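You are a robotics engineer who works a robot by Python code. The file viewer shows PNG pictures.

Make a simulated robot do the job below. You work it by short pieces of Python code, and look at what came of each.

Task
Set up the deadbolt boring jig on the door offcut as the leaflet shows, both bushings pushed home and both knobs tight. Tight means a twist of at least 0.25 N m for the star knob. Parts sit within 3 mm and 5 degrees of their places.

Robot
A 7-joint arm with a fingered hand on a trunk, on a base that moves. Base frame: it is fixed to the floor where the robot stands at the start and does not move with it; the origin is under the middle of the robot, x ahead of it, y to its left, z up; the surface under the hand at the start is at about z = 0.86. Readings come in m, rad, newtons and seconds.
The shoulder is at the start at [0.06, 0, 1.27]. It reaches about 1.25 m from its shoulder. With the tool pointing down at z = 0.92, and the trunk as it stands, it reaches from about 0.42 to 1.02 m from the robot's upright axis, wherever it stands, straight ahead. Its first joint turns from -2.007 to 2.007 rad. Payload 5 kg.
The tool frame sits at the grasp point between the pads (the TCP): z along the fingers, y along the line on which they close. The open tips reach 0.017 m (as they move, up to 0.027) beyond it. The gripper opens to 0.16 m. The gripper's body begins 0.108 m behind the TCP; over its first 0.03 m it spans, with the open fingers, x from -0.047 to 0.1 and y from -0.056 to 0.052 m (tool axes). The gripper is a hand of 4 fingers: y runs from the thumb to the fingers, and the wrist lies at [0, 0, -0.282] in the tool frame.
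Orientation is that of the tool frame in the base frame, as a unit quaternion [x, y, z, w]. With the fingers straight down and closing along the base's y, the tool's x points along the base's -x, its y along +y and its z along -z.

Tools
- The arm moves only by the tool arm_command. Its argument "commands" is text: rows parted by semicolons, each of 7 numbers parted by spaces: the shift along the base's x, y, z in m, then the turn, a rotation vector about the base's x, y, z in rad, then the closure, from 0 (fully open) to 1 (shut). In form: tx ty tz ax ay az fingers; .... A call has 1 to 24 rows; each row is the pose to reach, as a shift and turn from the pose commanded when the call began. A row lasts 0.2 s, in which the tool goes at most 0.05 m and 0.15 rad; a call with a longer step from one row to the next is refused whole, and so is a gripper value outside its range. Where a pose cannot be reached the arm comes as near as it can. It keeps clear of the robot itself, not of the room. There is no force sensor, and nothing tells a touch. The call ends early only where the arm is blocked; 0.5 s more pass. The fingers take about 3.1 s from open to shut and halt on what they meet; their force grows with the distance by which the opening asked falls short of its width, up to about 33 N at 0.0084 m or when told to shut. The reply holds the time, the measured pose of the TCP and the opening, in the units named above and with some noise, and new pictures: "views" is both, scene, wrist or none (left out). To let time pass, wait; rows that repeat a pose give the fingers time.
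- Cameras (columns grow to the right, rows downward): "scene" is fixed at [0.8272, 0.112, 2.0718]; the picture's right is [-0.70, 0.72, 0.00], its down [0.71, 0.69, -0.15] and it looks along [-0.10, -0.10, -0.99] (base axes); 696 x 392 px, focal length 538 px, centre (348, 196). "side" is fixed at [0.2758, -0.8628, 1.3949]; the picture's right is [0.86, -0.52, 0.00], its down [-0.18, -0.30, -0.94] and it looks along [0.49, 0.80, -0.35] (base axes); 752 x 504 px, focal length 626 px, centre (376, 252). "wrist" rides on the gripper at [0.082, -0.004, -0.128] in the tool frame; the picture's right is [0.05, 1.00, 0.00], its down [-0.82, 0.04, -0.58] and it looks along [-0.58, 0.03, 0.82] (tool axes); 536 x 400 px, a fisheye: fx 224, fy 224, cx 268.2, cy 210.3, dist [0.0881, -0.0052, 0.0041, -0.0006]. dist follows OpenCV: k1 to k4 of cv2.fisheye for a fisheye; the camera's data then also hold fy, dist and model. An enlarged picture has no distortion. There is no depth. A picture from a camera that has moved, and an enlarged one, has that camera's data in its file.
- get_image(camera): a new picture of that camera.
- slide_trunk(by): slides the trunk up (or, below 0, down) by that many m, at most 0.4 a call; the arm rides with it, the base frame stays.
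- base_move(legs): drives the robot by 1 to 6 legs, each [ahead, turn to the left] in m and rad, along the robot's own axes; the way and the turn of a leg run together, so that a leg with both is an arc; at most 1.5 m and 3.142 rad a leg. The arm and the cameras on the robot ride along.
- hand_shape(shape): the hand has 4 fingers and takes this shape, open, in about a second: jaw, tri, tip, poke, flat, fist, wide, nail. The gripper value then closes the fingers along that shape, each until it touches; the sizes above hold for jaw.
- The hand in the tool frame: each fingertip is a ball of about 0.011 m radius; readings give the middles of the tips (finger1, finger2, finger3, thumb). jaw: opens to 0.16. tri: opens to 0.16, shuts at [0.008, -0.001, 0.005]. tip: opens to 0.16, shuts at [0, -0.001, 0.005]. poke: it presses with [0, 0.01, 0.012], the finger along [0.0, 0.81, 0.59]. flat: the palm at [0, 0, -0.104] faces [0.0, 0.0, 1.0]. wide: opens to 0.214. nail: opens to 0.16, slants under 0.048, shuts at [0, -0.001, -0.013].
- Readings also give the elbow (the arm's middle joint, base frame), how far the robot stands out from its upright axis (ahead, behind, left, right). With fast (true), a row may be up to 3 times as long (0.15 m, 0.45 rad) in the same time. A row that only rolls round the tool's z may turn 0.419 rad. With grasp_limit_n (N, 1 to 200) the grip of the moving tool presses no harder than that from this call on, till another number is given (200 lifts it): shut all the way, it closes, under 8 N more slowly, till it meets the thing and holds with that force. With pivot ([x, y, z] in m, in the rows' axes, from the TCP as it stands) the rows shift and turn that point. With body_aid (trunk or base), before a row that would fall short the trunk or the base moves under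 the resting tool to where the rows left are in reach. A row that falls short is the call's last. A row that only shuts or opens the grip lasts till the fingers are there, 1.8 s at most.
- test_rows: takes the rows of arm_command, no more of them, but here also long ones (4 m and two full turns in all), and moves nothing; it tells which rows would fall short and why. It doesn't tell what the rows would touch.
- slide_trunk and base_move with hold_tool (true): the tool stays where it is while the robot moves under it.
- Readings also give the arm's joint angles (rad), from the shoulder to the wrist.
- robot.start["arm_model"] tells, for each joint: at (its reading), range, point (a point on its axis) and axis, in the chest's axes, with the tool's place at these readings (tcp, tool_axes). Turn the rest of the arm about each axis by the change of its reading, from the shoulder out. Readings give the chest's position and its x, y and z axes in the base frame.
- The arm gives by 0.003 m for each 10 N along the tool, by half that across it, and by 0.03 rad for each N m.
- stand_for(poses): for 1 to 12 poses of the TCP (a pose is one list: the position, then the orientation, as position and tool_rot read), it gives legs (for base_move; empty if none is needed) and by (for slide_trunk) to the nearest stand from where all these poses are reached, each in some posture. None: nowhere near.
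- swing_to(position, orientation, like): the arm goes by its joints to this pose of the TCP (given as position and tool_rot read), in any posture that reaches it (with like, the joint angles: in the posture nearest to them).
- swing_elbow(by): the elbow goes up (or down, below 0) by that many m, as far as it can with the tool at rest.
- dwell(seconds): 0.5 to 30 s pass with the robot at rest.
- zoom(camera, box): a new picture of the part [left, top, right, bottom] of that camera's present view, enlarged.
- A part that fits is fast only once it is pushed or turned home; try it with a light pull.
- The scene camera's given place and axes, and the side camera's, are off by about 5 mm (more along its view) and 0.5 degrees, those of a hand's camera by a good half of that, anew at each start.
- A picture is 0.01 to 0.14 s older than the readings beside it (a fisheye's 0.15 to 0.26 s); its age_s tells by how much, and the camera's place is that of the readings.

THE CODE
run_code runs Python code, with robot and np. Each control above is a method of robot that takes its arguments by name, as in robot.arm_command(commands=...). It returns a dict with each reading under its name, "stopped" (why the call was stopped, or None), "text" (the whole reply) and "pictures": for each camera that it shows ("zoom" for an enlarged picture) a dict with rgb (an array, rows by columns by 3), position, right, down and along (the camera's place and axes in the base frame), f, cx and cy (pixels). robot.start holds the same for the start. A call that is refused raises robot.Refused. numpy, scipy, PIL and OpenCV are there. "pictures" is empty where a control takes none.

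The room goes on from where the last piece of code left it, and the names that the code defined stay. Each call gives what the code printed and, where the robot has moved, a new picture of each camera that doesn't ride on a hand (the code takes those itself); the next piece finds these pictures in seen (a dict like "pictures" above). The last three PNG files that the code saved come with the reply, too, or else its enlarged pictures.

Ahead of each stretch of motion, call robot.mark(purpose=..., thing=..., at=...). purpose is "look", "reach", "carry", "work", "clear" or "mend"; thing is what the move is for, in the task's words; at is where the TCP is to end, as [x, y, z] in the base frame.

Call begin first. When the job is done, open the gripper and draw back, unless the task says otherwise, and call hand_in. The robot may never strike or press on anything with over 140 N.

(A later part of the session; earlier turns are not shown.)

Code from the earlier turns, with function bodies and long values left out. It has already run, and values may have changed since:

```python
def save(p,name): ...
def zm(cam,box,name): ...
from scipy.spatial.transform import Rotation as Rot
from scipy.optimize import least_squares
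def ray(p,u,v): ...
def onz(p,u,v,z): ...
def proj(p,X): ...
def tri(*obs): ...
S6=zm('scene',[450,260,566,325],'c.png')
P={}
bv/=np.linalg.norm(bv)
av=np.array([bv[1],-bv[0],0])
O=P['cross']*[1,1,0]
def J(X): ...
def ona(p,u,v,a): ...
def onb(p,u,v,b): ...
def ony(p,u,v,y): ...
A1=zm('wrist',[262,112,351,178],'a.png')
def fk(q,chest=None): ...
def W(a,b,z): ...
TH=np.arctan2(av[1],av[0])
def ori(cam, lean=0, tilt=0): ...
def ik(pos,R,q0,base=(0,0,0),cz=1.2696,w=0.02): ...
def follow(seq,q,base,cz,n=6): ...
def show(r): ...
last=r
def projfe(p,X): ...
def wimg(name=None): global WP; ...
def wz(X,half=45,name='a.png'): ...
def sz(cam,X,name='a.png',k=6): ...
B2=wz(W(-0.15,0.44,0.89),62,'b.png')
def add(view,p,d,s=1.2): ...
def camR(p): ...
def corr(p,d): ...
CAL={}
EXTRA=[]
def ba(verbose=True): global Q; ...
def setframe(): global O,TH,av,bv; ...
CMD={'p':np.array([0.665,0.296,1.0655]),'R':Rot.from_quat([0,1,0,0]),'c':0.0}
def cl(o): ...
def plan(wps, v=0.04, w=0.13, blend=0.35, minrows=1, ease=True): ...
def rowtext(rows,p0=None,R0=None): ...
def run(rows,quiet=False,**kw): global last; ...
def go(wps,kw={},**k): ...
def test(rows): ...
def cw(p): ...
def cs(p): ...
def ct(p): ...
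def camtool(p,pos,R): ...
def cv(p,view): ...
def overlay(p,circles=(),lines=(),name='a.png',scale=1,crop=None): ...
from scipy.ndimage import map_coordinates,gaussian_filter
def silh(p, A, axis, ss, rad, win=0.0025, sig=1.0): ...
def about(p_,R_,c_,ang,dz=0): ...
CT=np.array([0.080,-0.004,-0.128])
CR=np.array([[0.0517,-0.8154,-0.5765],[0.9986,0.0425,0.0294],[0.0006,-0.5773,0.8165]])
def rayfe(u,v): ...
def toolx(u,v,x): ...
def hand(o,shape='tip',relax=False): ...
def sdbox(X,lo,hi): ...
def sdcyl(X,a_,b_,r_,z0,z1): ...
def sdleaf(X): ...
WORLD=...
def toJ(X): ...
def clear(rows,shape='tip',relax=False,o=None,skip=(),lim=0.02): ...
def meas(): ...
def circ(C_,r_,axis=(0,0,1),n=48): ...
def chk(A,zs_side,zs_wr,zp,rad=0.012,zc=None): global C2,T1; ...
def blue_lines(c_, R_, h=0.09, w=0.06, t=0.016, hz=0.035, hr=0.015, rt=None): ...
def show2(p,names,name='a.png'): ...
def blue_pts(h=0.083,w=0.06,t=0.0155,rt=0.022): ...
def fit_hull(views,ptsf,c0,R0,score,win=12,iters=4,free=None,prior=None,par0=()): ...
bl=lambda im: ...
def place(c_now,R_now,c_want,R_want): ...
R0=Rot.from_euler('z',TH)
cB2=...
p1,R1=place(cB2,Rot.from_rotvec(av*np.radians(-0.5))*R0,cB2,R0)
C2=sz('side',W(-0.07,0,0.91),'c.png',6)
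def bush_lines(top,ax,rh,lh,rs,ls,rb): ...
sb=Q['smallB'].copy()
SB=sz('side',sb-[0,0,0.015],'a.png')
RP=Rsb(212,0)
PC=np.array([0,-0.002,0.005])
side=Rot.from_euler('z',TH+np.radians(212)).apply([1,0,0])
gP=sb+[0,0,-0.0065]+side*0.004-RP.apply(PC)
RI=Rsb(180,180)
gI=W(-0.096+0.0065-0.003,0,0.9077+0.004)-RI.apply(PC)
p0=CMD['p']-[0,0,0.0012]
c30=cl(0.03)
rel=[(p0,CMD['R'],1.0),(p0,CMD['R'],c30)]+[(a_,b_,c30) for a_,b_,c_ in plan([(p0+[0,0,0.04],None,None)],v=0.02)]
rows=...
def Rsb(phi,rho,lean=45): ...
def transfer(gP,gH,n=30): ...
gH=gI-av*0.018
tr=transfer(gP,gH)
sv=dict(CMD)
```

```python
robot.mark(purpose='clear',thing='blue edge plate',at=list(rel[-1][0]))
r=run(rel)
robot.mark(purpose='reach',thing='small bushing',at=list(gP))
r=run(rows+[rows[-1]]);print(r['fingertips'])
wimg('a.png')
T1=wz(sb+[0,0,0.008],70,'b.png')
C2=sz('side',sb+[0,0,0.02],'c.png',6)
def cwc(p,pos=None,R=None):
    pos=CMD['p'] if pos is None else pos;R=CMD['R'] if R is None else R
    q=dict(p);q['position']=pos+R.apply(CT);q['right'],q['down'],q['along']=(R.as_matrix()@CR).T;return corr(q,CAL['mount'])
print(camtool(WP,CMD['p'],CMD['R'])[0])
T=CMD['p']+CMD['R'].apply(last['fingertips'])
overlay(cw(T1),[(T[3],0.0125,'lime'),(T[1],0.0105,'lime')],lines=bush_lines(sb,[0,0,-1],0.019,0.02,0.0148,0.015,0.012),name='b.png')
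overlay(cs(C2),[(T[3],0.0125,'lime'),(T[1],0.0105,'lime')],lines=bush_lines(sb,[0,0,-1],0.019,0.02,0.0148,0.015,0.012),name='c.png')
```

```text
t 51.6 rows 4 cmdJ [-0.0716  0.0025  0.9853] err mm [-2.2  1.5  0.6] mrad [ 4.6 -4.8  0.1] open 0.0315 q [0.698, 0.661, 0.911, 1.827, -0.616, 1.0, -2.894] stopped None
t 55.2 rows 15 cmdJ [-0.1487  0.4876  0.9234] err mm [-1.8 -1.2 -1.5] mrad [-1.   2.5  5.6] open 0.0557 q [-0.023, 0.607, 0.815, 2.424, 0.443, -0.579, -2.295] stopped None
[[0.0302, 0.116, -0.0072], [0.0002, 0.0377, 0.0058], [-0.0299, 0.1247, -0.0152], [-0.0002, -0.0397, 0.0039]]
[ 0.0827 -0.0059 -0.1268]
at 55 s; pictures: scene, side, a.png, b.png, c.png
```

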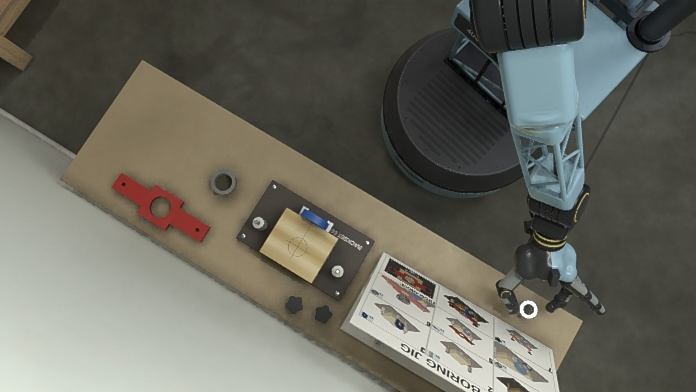

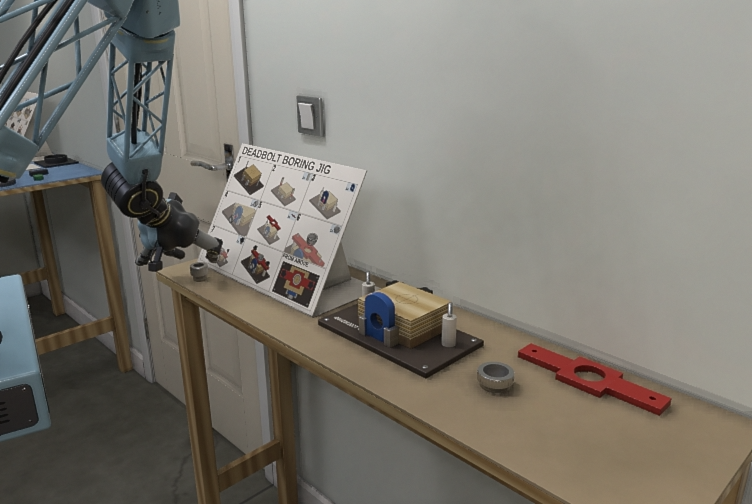

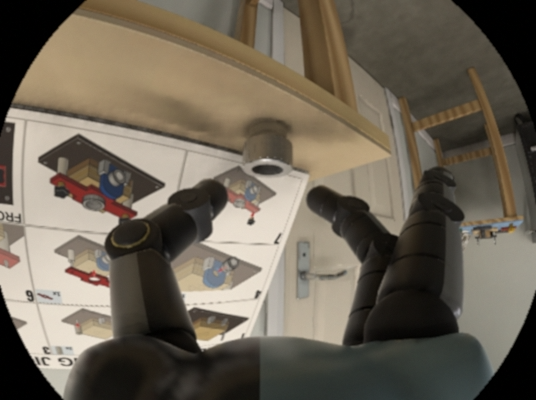

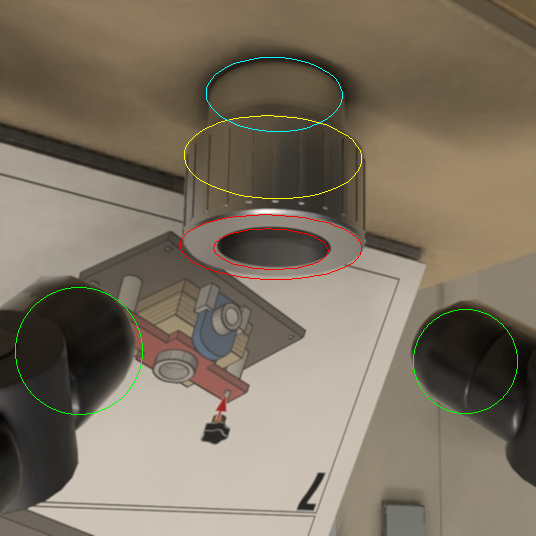

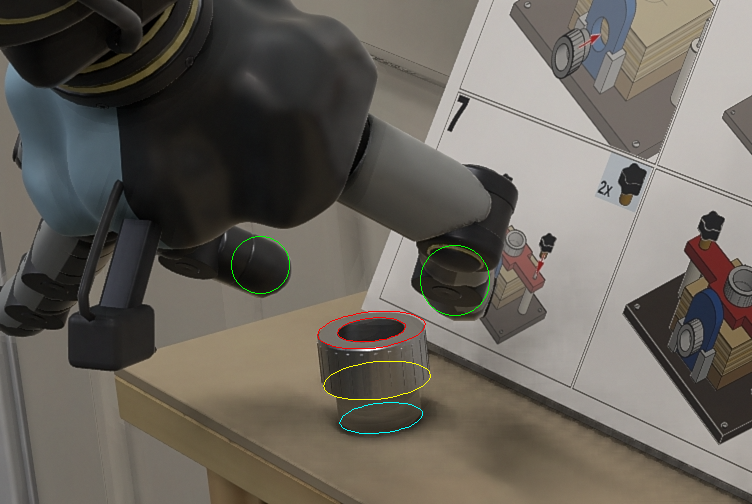

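```python
C3=sz('scene',sb+[0,0,0.02],'a.png',6)
overlay(ct(C3),[(T[3],0.0125,'lime'),(T[1],0.0105,'lime')],lines=bush_lines(sb,[0,0,-1],0.019,0.02,0.0148,0.015,0.012)[:2],name='a.png')
E1=sz('side',W(-0.07,0,0.91),'b.png',6);E2=sz('scene',W(-0.07,0,0.92),'c.png',6)
cP,RPl=fit_hull([cs(E1),ct(E2)],blue_pts,W(-0.0682,0,0.873),R0,bl,win=6,par0=(0.0835,0.0595,0.0156,0.019));print(J(cP),np.degrees((R0.inv()*RPl).as_rotvec()),Q['screw_fl'][2],Q['cross'][2])
overlay(cs(E1),lines=blue_lines(cP,RPl,h=0.0835,t=0.0156,rt=0.02),name='b.png',scale=3,crop=(270,200,450,440))
```

```text
fit n 140 med res 0.24072105248339787 par [0.0836 0.0597 0.0148 0.0202]
[-0.0694  0.0004  0.8734] [0.4651 0.1467 0.2873] 0.873805207493107 0.9258162144407136
at 55 s; pictures: a.png, c.png, b.png
```

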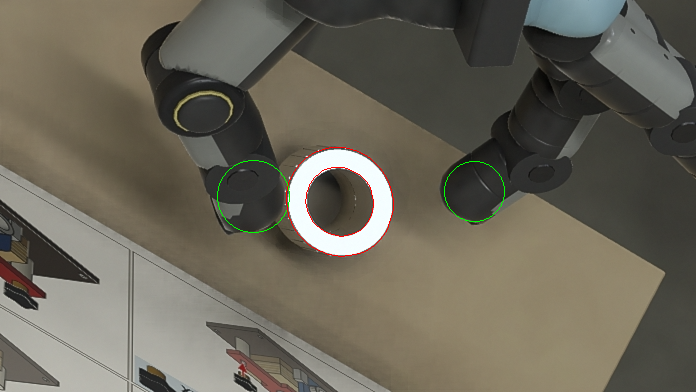

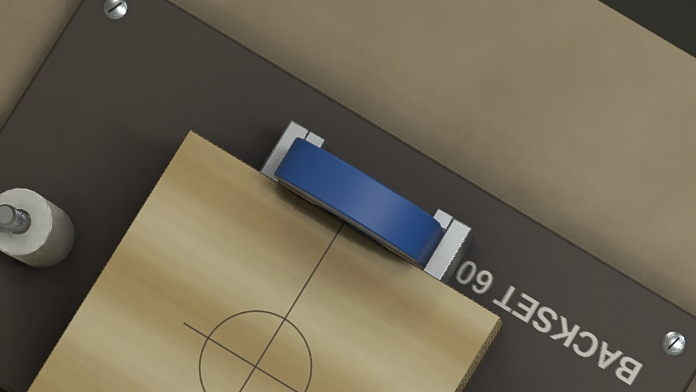

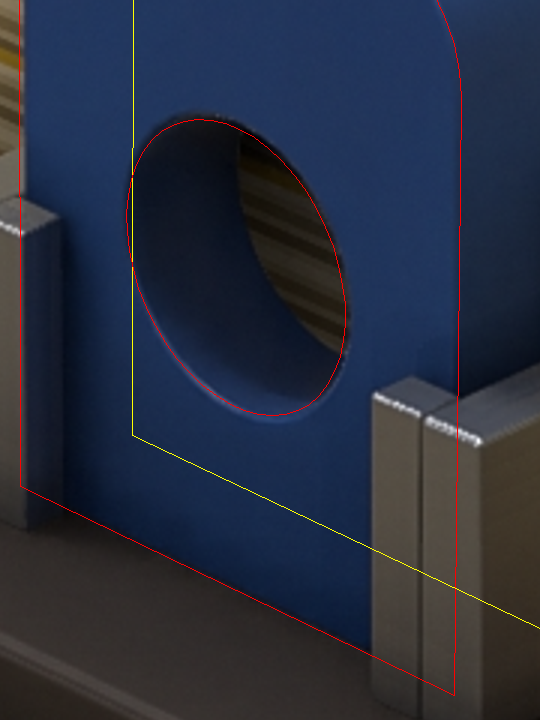

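```python
g=gP+[0,0,0.0008]+side*0.0005
rows=plan([(g,None,None)],v=0.012)
rows.append((g,CMD['R'],1.0))
r=run(rows,grasp_limit_n=20);print(r['fingertips'])
wimg()
T1=wz(sb+[0,0,-0.012],60,'b.png')
C3=sz('scene',sb,'a.png',6)
T=CMD['p']+CMD['R'].apply(last['fingertips'])
overlay(ct(C3),[(T[3],0.0125,'lime'),(T[1],0.0105,'lime')],lines=bush_lines(sb,[0,0,-1],0.019,0.02,0.0148,0.015,0.012)[:2],name='a.png')
overlay(cwc(T1),[(T[3],0.0125,'lime'),(T[1],0.0105,'lime')],lines=bush_lines(sb,[0,0,-1],0.019,0.02,0.0148,0.015,0.012),name='b.png')
C2=sz('side',sb+[0,0,0.0],'c.png',6)
overlay(cs(C2),[(T[3],0.0125,'lime'),(T[1],0.0105,'lime')],lines=bush_lines(sb,[0,0,-1],0.019,0.02,0.0148,0.015,0.012),name='c.png')
```

```text
t 58.3 rows 5 cmdJ [-0.1491  0.4873  0.8942] err mm [-0.2 -0.7 -0.5] mrad [-2.2  1.7 -2.6] open 0.0328 q [-0.052, 0.681, 0.78, 2.421, 0.41, -0.646, -2.288] stopped None
[[0.0296, 0.1115, -0.0041], [0.0002, 0.0252, 0.0059], [-0.03, 0.1117, -0.0034], [0.0001, -0.0282, 0.0034]]
at 58 s; pictures: scene, side, a.png, b.png, c.png
```

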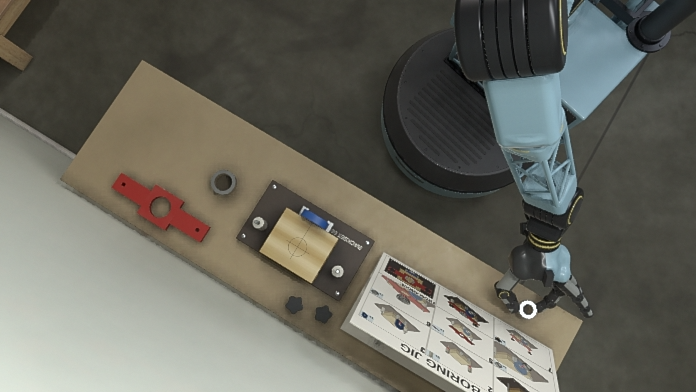

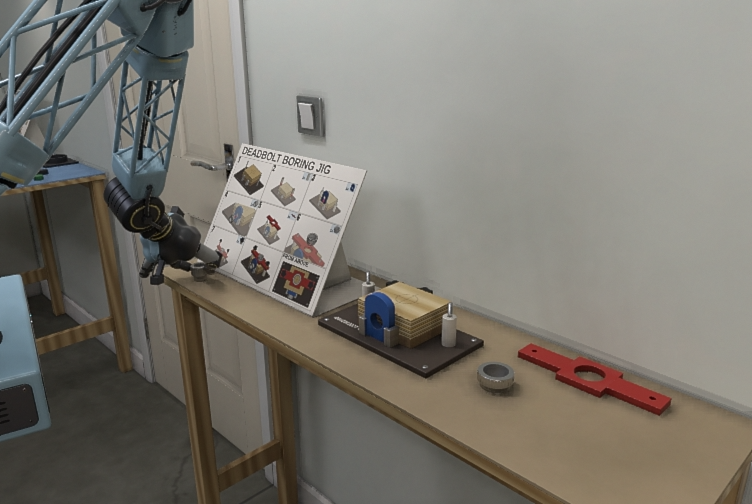

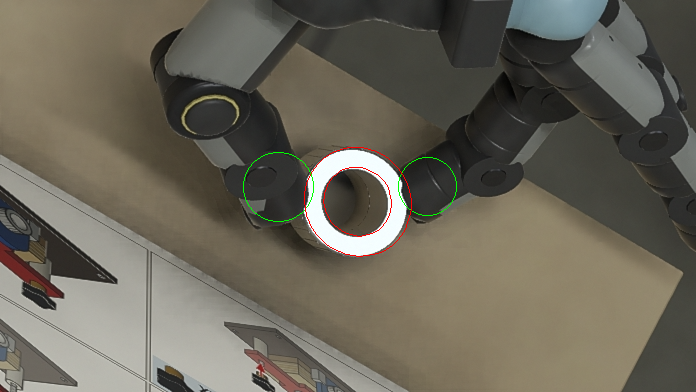

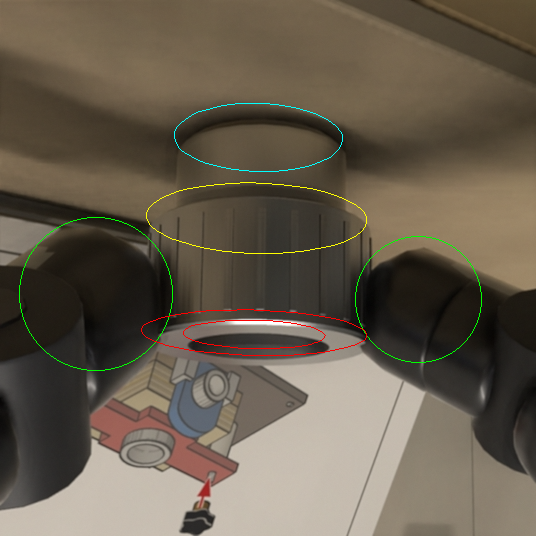

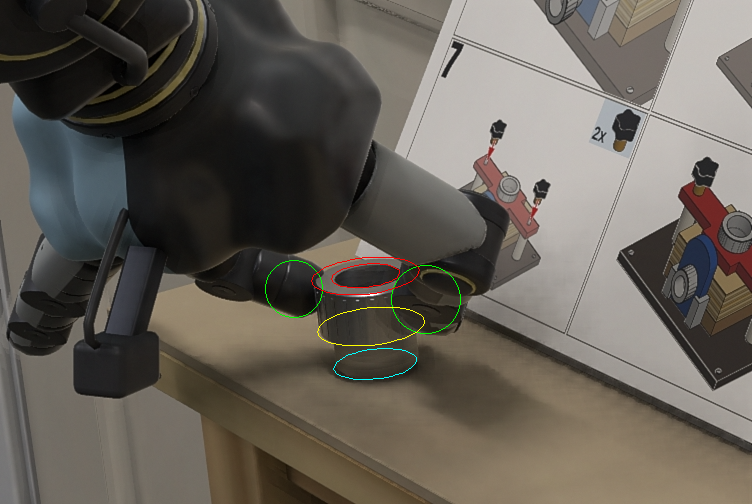

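```python
del WORLD['smallB']
g=CMD['p'].copy()
hT=CMD['R'].inv().apply(sb+[0,0,0.0005]-g);hA=CMD['R'].inv().apply([0,0,-1]);print(hT,hA,RI.apply(hA)@np.array([av,bv,[0,0,1]]).T)
HOLE=W(-0.077,0.0002,0.9084)
gH=HOLE-av*(0.035+0.009)-RI.apply(hT)
tr=transfer(g,gH-av*0.006,30)
tr[-1]=(gH-av*0.003,RI,1.0)
clear(tr,relax=True,o=0.036,lim=0.025)
print([np.round(J(a_+b_.apply(hT+hA*0.035)),3) for a_,b_,c_ in tr[:3]+tr[-8:]])
robot.mark(purpose='carry',thing='small bushing into the blue plate',at=list(gH+av*0.021))
r=run(tr[:7])
r=run(tr[7:]+[(gH,RI,1.0)]);print(r['fingertips'])
wimg('a.png')
T1=wz(W(-0.095,0,0.91),65,'b.png')
C2=sz('side',W(-0.095,0,0.91),'c.png',6)
```

```text
[-0.0076 -0.002   0.0038] [ 0.7071 -0.0173  0.7069] [ 1. -0.  0.]
table 18 (thumbtip,row 0); guideL 24 (thumbtip,row 30); blue 24 (f1tip,row 27)
[array([-0.144,  0.491,  0.881]), array([-0.146,  0.484,  0.898]), array([-0.147,  0.475,  0.913]), array([-0.109,  0.11 ,  0.959]), array([-0.105,  0.091,  0.956]), array([-0.102,  0.072,  0.951]), array([-0.1  ,  0.055,  0.946]), array([-0.097,  0.039,  0.938]), array([-0.095,  0.025,  0.93 ]), array([-0.093,  0.012,  0.92 ]), array([-0.089,  0.   ,  0.908])]
t 60.3 rows 7 cmdJ [-0.148   0.4123  0.9794] err mm [ 1.9 -1.2  0.4] mrad [ 3.5  2.2 -0.1] open 0.0327 q [-0.07, 0.3, 0.613, 2.365, 1.157, -0.108, -2.121] stopped None
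t 65.9 rows 24 cmdJ [-0.1184 -0.0017  0.9165] err mm [ 0.5 -2.1  0.5] mrad [-4.7 -4.4  0.3] open 0.0322 q [0.377, 0.449, 0.195, 2.468, 2.717, 0.543, -1.576] stopped None
[[0.0296, 0.0961, 0.0043], [0.0002, 0.0252, 0.0059], [-0.0304, 0.0938, 0.0045], [0.0001, -0.0282, 0.0034]]
at 66 s; pictures: scene, side, a.png, b.png, c.png
```

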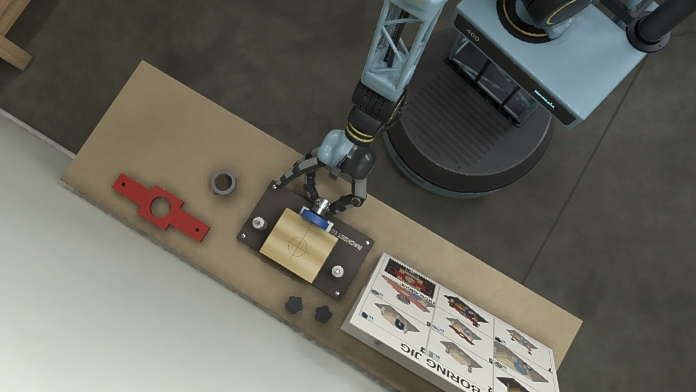

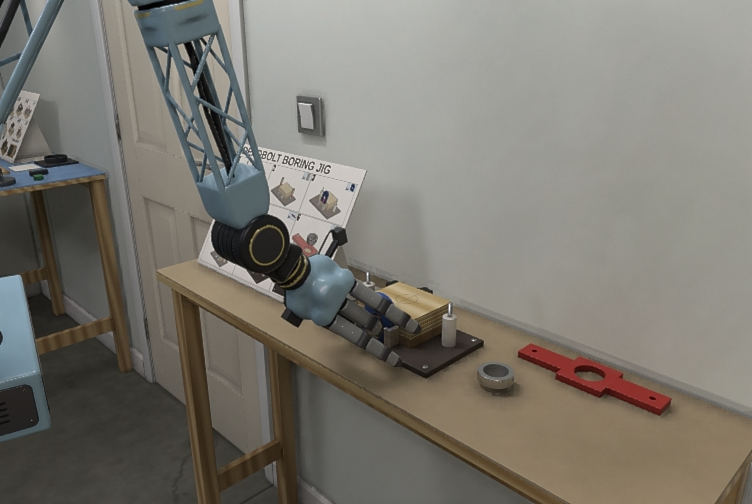

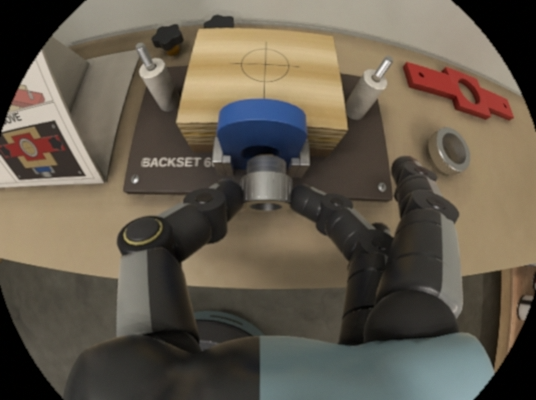

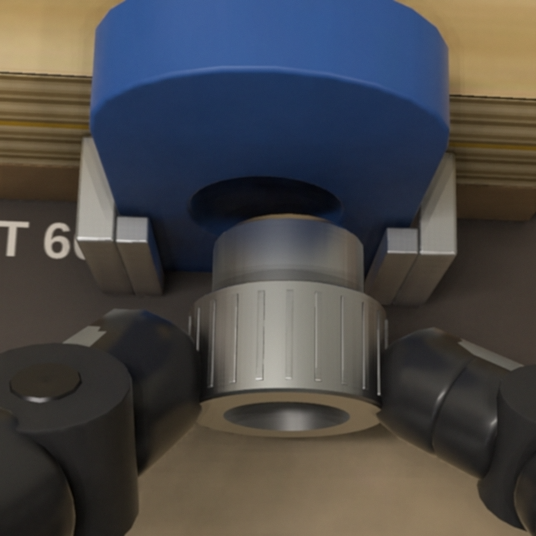

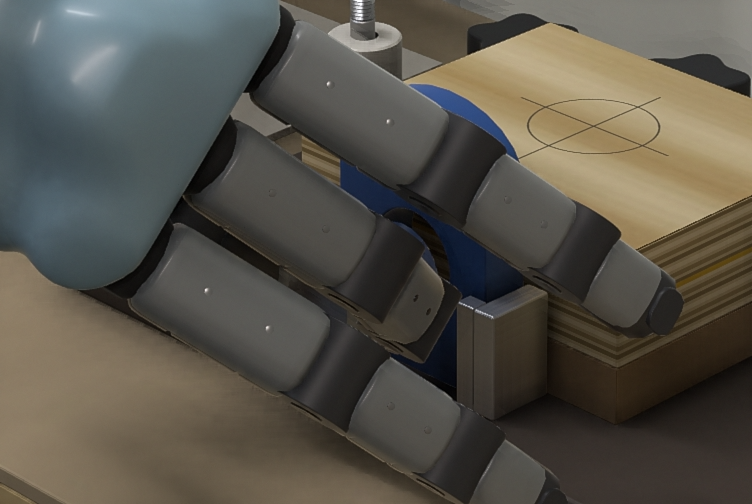

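```python
T2=wz(W(-0.03,-0.07,0.92),105,'a.png')
show2(cw(T2),['cross','wood_fr','wood_br','screw_fr','studR'],'a.png')
T3=wz(W(-0.03,0.07,0.92),105,'b.png')
show2(cw(T3),['cross','wood_fl','wood_bl','screw_fl','studL'],'b.png')
C3=sz('scene',W(-0.095,0,0.91),'c.png',6)
```

```text
{'cross': array([ 58., 659.]), 'wood_fr': array([245., 824.]), 'wood_br': array([232., 561.]), 'screw_fr': array([323., 953.]), 'studR': array([384., 606.])}
{'cross': array([1029.,  675.]), 'wood_fl': array([820., 824.]), 'wood_bl': array([850., 545.]), 'screw_fl': array([717., 955.]), 'studL': array([677., 568.])}
at 66 s; pictures: a.png, b.png, c.png
```

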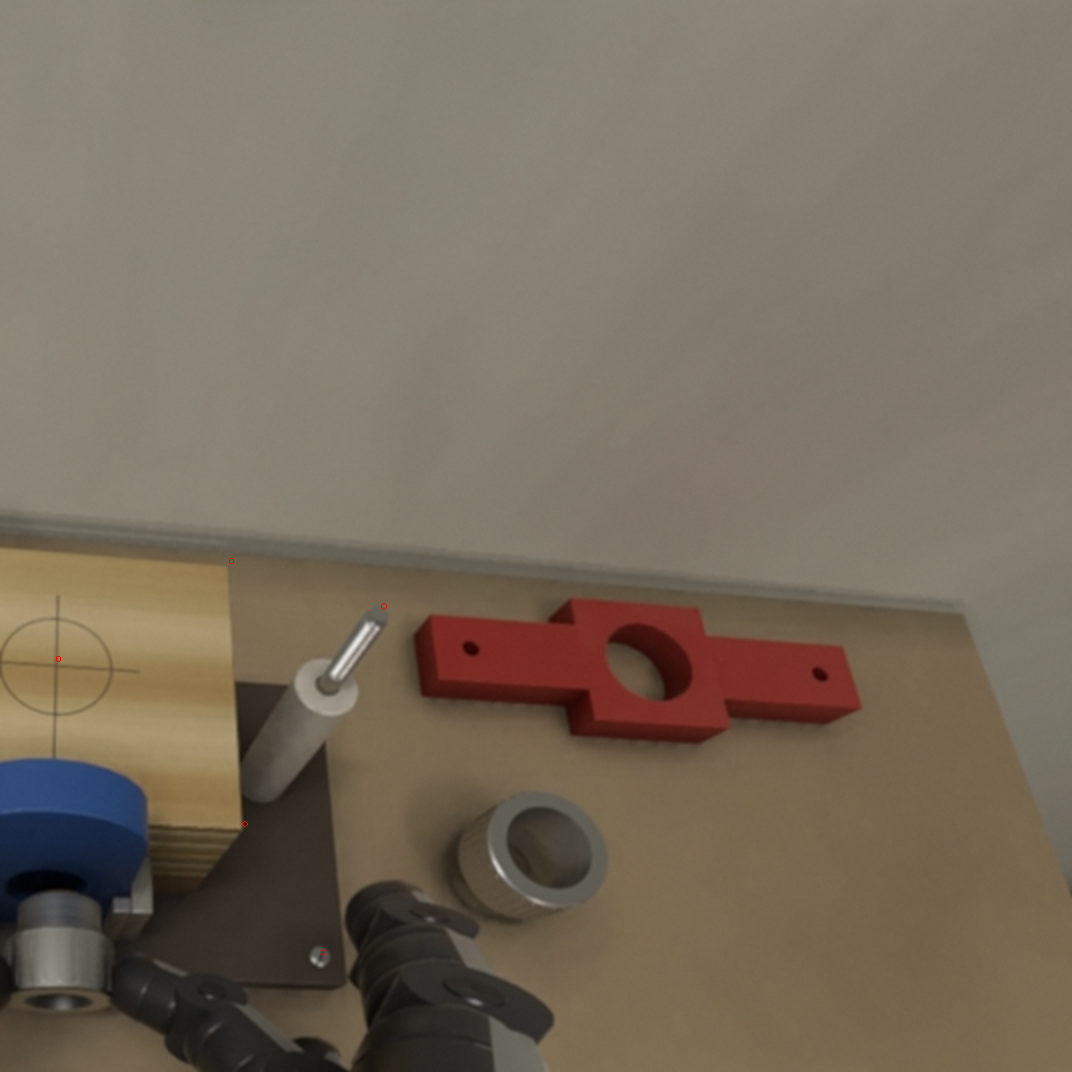

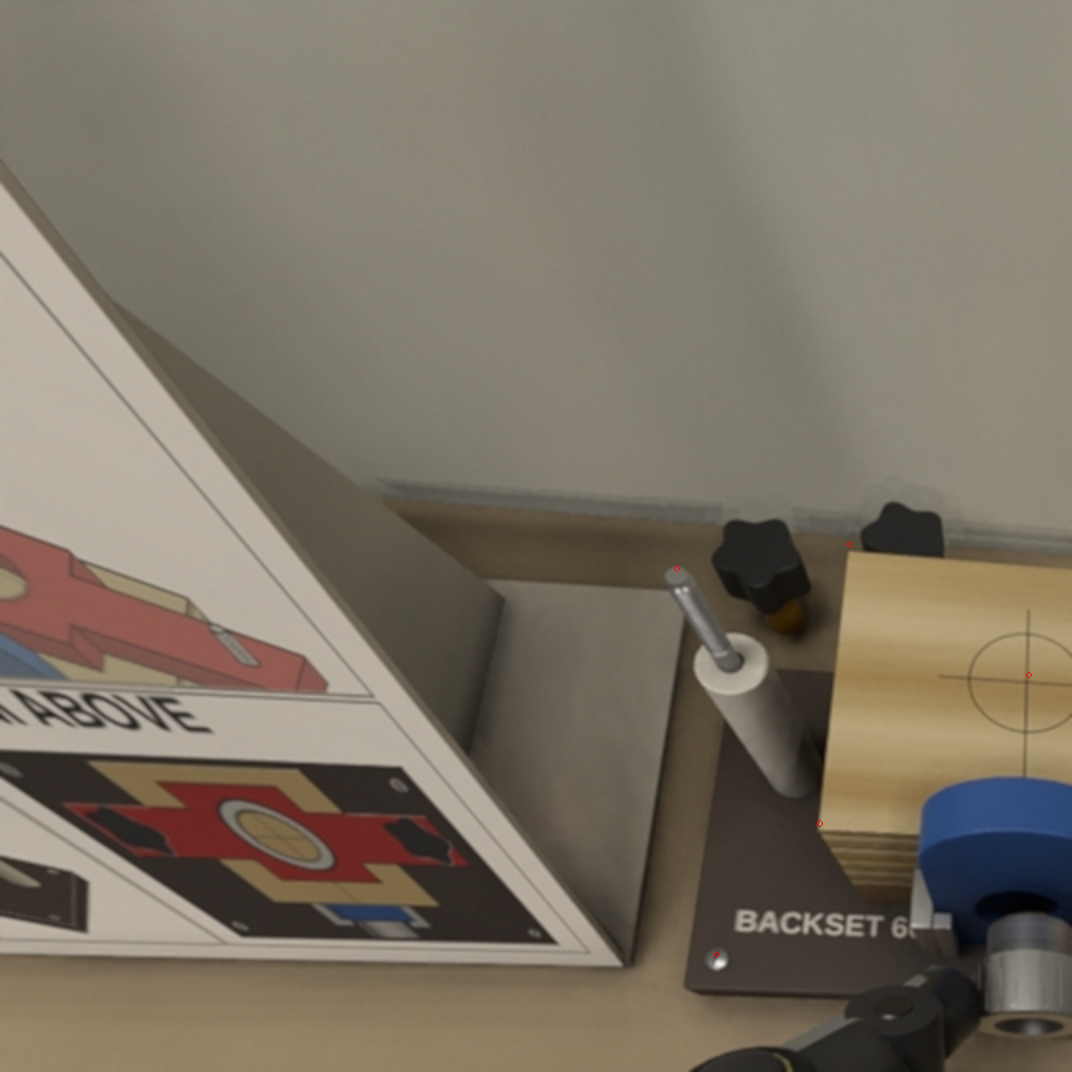

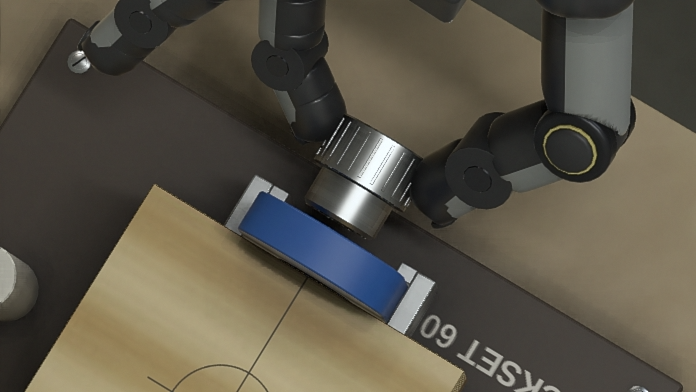

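```python
P.update(Q)
add('w6',T2,{k:(u/2,v/2) for k,(u,v) in {'cross':(56,666),'wood_fr':(241,830),'wood_br':(228,566),'screw_fr':(319.5,956.5),'studR':(379,613),'redH1':(471,648.5),'redH2':(820.5,674.5),'bigB':(548,848)}.items()},0.6)
add('w6',T3,{k:(u/2,v/2) for k,(u,v) in {'cross':(1027,682),'wood_fl':(818,830),'wood_bl':(848,551),'screw_fl':(716.5,959),'studL':(676,577)}.items()},0.6)
EXTRA.append(lambda C,X:(X['screw_fl'][2]-0.8732)/0.0005)
s=ba();setframe();R0=Rot.from_euler('z',TH);print(O,np.degrees(TH),Q['cross'],Q['studL'],Q['redC'],Q['bigB'])
cP,RPl=fit_hull([cs(E1),ct(E2)],blue_pts,W(-0.0682,0,0.873),R0,bl,win=6,par0=(0.0835,0.0595,0.0156,0.019));print(J(cP),np.degrees((R0.inv()*RPl).as_rotvec()))
def fit_edges(views,curves,x0,sig,win=8,iters=5,thr=3):
    x=np.array(x0,float);imgs=[gaussian_filter(p['rgb'].astype(float),(0.8,0.8,0)) for p in views]
    for it in range(iters):
        M=[]
        for vi,(p,img) in enumerate(zip(views,imgs)):
            for ci,L in enumerate(curves(x,vi,p)):
                uv=proj(p,L);tg=np.gradient(uv,axis=0);tg/=np.linalg.norm(tg,axis=1)[:,None]+1e-9
                for k in range(len(uv)):
                    n=np.array([tg[k,1],-tg[k,0]]);t=np.arange(-win,win+.01,0.25);q=uv[k]+np.outer(t,n)
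                    if q.min()<1 or q[:,0].max()>img.shape[1]-1 or q[:,1].max()>img.shape[0]-1: continue
                    v=np.stack([map_coordinates(img[...,c],[q[:,1]-.5,q[:,0]-.5],order=1) for c in range(3)],1)
                    g_=np.linalg.norm(np.gradient(v,axis=0),axis=1)*4;j=np.argmax(g_*np.exp(-0.5*(t/win)**2))
                    if g_[j]>thr and 0<j<len(t)-1: M.append((vi,ci,k,n,q[j]))
        def f(x):
            U=[[proj(p,L) for L in curves(x,vi,p)] for vi,p in enumerate(views)]
            return np.r_[[(U[vi][ci][k]-q)@n for vi,ci,k,n,q in M],(x-x0)/sig]
        s=least_squares(f,x,x_scale=np.array(sig),loss='cauchy',f_scale=0.7);x=s.x;win=max(2.5,win*0.65)
    print('n',len(M),'med',np.median(np.abs(s.fun[:len(M)])))
    return x
def arc(C_,r_,ax,toward,a0,a1,n=24):
    e1=np.array(toward,float)-ax*(np.array(toward)@ax);e1/=np.linalg.norm(e1);e2=np.cross(ax,e1);t=np.radians(np.linspace(a0,a1,n))
    return C_+r_*(np.outer(np.cos(t),e1)+np.outer(np.sin(t),e2))
def sil(C_,r_,ax,s0,s1,p,n=10):
    d=p['position']-C_;d=d-ax*(d@ax);D=np.linalg.norm(d);e1=d/D;e2=np.cross(ax,e1);c_=r_/D;s_=np.sqrt(1-c_*c_)
    return [C_+r_*(e1*c_+sg*e2*s_)+np.outer(np.linspace(s0,s1,n),ax) for sg in(-1,1)]
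def sbc(x,vi,p):
    top=W(*x[:3]);ax=av+bv*x[3]+np.array([0,0,x[4]]);ax/=np.linalg.norm(ax);rh,lh,rs,ls,rb,ch=x[5:]
    tw=p['position']-top
    L=sil(top,rs,ax,lh+0.004,lh+ls-0.003,p)+[arc(top+ax*lh,rh,ax,tw,-60,60)]
    if vi==0: L+=[arc(top,rb,ax,tw,-180,170,40),arc(top,rh-ch,ax,tw,-60,60),arc(top,rh-ch,ax,tw,120,240),arc(top+ax*(lh+ls),rs,ax,tw,-70,-30,8),arc(top+ax*(lh+ls),rs,ax,tw,30,70,8)]+sil(top,rh,ax,0.014,0.018,p,4)
    else: L+=[arc(top+ax*ch,rh,ax,tw,-60,60),arc(top+ax*(lh+ls),rs,ax,tw,-60,60)]+sil(top,rh,ax,0.014,0.018,p,4)
    return L
t0=J(CMD['p']+CMD['R'].apply(hT));print(t0)
VV=[cv(T1,'w6'),ct(C3)]
x0=np.r_[t0+[0,-0.002,0],0,0,0.019,0.02,0.0149,0.0135,0.0115,0.0008]
x=fit_edges(VV,sbc,x0,[.005,.005,.005,.05,.05,.0005,.001,.0003,.002,.001,.0005],win=12);print(x)
overlay(VV[0],lines=[(L,'red') for L in sbc(x,0,VV[0])]+[(circ(cP+RPl.apply([-0.0078,0,0.035]),0.0158,av),'yellow')],name='a.png',scale=3,crop=(160,160,420,460))
overlay(VV[1],lines=[(L,'red') for L in sbc(x,1,VV[1])],name='b.png',scale=4,crop=(290,100,440,260))
```

```text
mount [ 0.4062 -0.8258 -2.9163] [ 4.0358 -0.0062  1.4745]
scene [ 0.2348 -3.0482  1.1693] [-1.3931 -3.4588 -2.0437]
side [2.9306 1.2118 2.615 ] [ 5.9726 -0.1497  3.828 ]
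w0 [ 0.5162  0.2213 -1.0827] [-0.5975  0.2762 -0.5327]
w1 [-1.4118 -0.0266  1.1058] [ 1.0204  2.3025 -1.0086]
w3 [ 0.262  -0.6509  0.5635] [ 1.8355  0.4152 -0.9914]
w4 [ 0.3197 -0.0869 -0.3288] [ 0.1999 -3.4627  2.5545]
w5 [-0.2942  0.8496  0.2736] [-1.2399 -0.3371  0.2841]
w6 [ 0.3196 -0.3175 -0.6493] [-0.4862  0.2695  0.266 ]
rms 0.4818501437034374 [('w1', 'wood_fl', array([-2.3, -0.7]))]
[ 0.8611 -0.0091  0.    ] 13.356036023064558 [ 0.8612 -0.0092  0.9251] [0.838  0.0883 0.9507] [ 1.0156 -0.2988  0.8715] [ 0.8762 -0.2344  0.887 ]
fit n 140 med res 0.23482993167126184 par [0.0836 0.0597 0.0148 0.0202]
[-0.0694  0.0004  0.8727] [0.4581 0.1458 0.2481]
[-0.1206  0.0001  0.9084]
n 242 med 0.29555443087076766
[-0.1189 -0.0045  0.908   0.0125 -0.0049  0.0186  0.0212  0.0148  0.0135  0.0104  0.0014]
at 66 s; pictures: a.png, b.png
```

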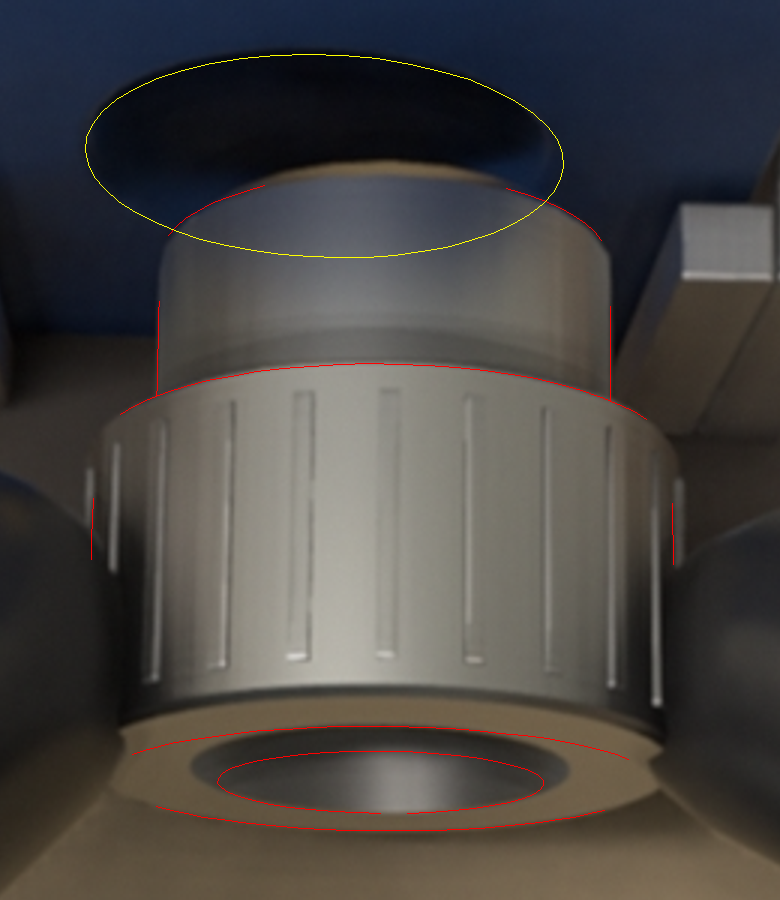

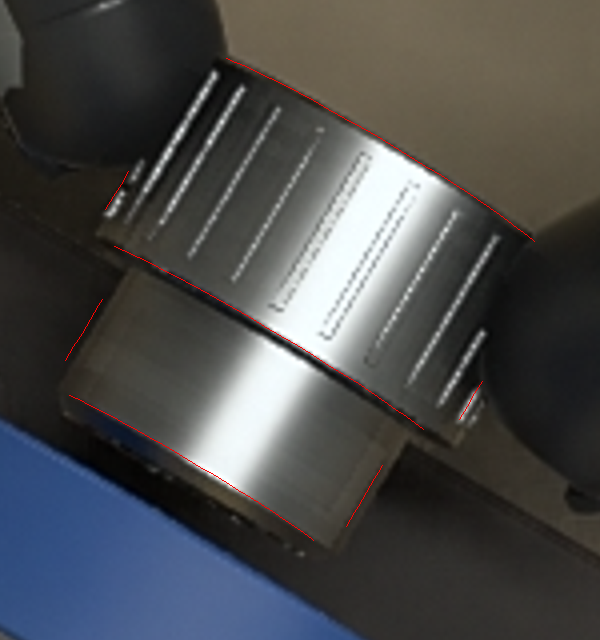

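```python
def fit_pts(items,x0,sig):
    # items: (picture, curve function of x, list of pixel points); distance of each point to the projected curve
    def f(x):
        r=[]
        for p,cf,U in items:
            uv=proj(p,cf(x));A_=uv[:-1];D=uv[1:]-A_
            for u in U:
                t=np.clip(((u-A_)*D).sum(1)/(D*D).sum(1),0,1);e=u-A_-D*t[:,None];j=np.argmin((e*e).sum(1))
                r.append(np.sign(D[j,0]*e[j,1]-D[j,1]*e[j,0])*np.linalg.norm(e[j])/0.5)
        return np.r_[r,(x-x0)/sig]
    s=least_squares(f,x0,x_scale=np.array(sig));print('rms px',0.5*np.sqrt(np.mean(s.fun[:-len(x0)]**2)),'sd',np.sqrt(np.diag(np.linalg.inv(s.jac.T@s.jac))));return s.x
def axs(x): ax=av+bv*x[3]+np.array([0,0,x[4]]);return W(*x[:3]),ax/np.linalg.norm(ax)
cr=lambda L:[np.array([160+u/3,160+v/3]) for u,v in L]
items=[(VV[0],lambda x:circ(axs(x)[0],x[9],axs(x)[1],96),cr([(381,725),(381,813),(192,768),(570,771)])),
       (VV[0],lambda x:circ(axs(x)[0],x[5]-x[10],axs(x)[1],96),cr([(381,697),(381,830),(170,718),(600,724)]))]
x1=fit_pts(items,np.r_[x[:3],x[3],0,0.0186,0.02,0.0148,0.0135,0.0115,0.001],[.003,.003,.001,.01,.1,.0002,.001,.0002,.001,.0005,.0003]);print(x1)
x=fit_edges(VV,sbc,x1,[.005,.005,.005,.05,.05,.0005,.002,.0003,.002,.001,.0005],win=5);print(x)
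overlay(VV[0],lines=[(L,'red') for L in sbc(x,0,VV[0])],name='a.png',scale=3,crop=(160,160,420,460))
overlay(VV[1],lines=[(L,'red') for L in sbc(x,1,VV[1])],name='b.png',scale=4,crop=(290,100,440,260))
```

```text
rms px 0.19895331554739845 sd [0.0002 0.0001 0.001  0.0048 0.0043 0.0002 0.001  0.0002 0.001  0.0001 0.0002]
[-0.1181 -0.0044  0.9084  0.0104 -0.0452  0.0187  0.02    0.0148  0.0135  0.0119  0.0009]
n 256 med 0.24138703416459598
[-0.1182 -0.0043  0.9089  0.0083 -0.0411  0.0187  0.0199  0.0148  0.0137  0.0119  0.0003]
at 66 s; pictures: a.png, b.png
```

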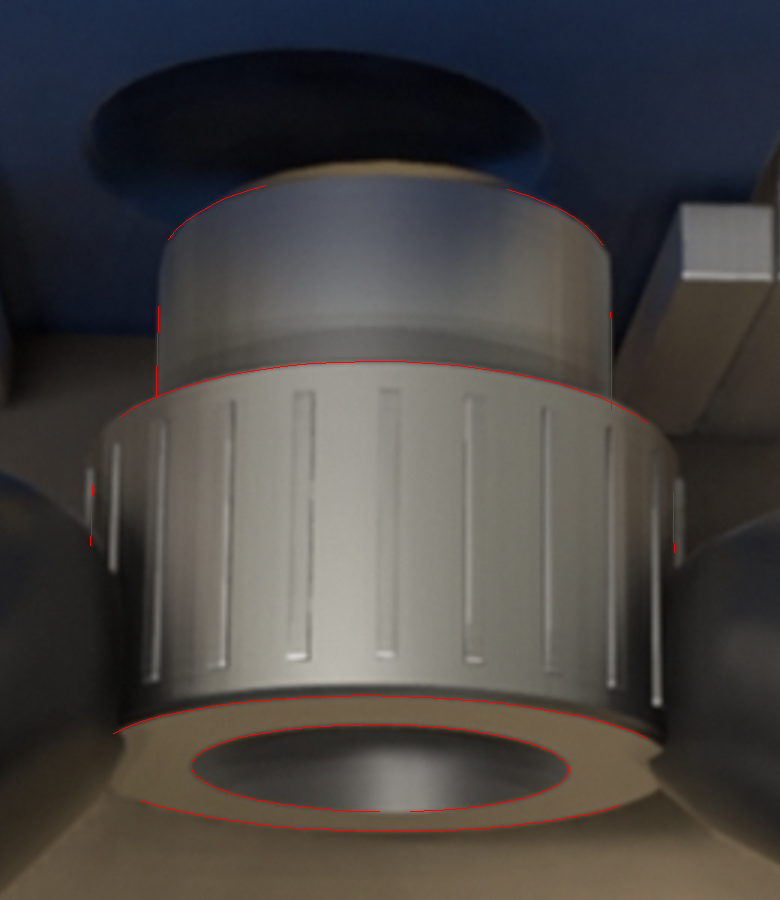

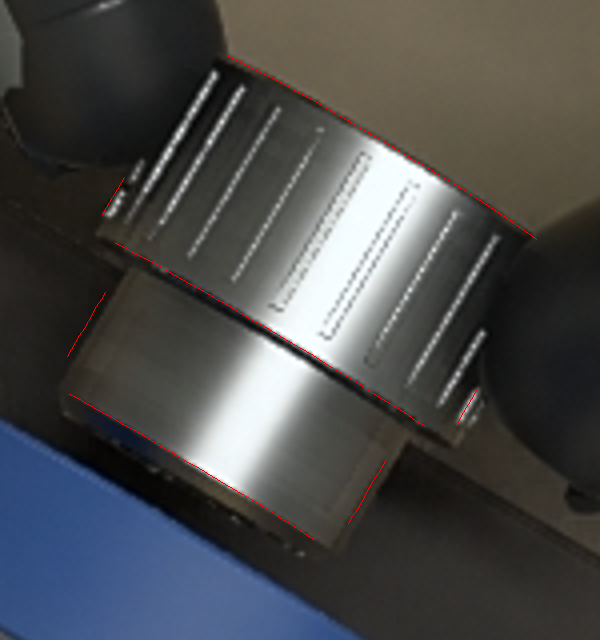

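```python
# hand pose as implied by the registered hand camera
wc=cv(T1,'w6');pc=cwc(T1);print('camera seen minus commanded (jig axes)',(wc['position']-pc['position'])@np.array([av,bv,[0,0,1]]).T*1000, Rot.from_matrix(camR(wc)@camR(pc).T).as_rotvec()@np.array([av,bv,[0,0,1]]).T*1000)
T=CMD['p']+CMD['R'].apply(last['fingertips'])-bv*0.003
C4=sz('side',W(-0.095,-0.06,0.905),'c.png',6)
overlay(cs(C4),[(T[0],0.0105,'lime'),(T[1],0.0105,'lime'),(T[2],0.0105,'lime')],name='c.png')
def topc(x,vi,p): return [circ(np.r_[x[:2],0.8955],x[2],n=40),circ(np.r_[x[:2],0.8955],x[3],n=40)]
print(fit_edges([ct(S6)],topc,np.r_[Q['smallB'][:2],0.012,0.0187],[.002,.002,.002,.002],win=5))
def topc2(x,vi,p): return [circ(x[:3],x[3],n=40),circ(x[:3],x[4],n=40)]
print(fit_edges([cv(A1,'w0'),cv(B2,'w1'),cs(SB)],topc2,np.r_[Q['smallB'],0.012,0.0183],[.002,.002,.002,.002,.002],win=4))
```

```text
camera seen minus commanded (jig axes) [ 2.4104 -2.2846  1.363 ] [-4.8854 -3.3718  0.7666]
n 82 med 0.027989595168961844
[0.6105 0.4357 0.0119 0.0185]
n 244 med 0.49656839586180634
[0.6107 0.4354 0.8954 0.0119 0.0185]
at 66 s; pictures: c.png
```

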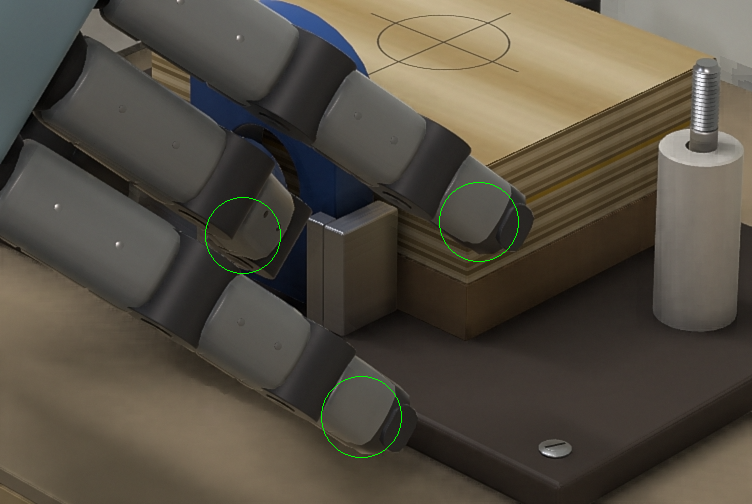

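```python
def rot_between(u,v):
    c_=np.cross(u,v);return Rot.from_rotvec(c_/np.linalg.norm(c_)*np.arctan2(np.linalg.norm(c_),u@v))
top,ax=axs(x);axw=av+bv*0.003;axw/=np.linalg.norm(axw)
dR=rot_between(ax,axw)
p1,R1=place(top,Rot.identity(),W(-0.1142,0.0004,0.9078),dR)
rows=[((CMD['p']+p1)/2-av*0.001,Rot.from_rotvec(dR.as_rotvec()/2)*CMD['R'],1.0),(p1-av*0.001,R1,1.0),(p1,R1,1.0),(p1,R1,1.0)]
test(rows+[(p1+av*0.02,R1,1.0)])
r=run(rows)
wimg()
T1=wz(W(-0.09,0,0.91),65,'b.png')
C3=sz('scene',W(-0.095,0,0.91),'c.png',6)
```

```text
every row is in reach
fingertips at the last pose, as now bent (base frame): [[0.811, -0.116, 0.936], [0.778, -0.051, 0.912], [0.772, -0.124, 0.891], [0.765, 0.0, 0.913]]
t 67.2 rows 4 cmdJ [-0.1142  0.003   0.9153] err mm [-1.4  0.3  0.1] mrad [ 0.2 -1.7  1.5] open 0.0322 q [0.358, 0.469, 0.185, 2.484, 2.747, 0.618, -1.597] stopped None
at 67 s; pictures: scene, side, b.png, c.png
```

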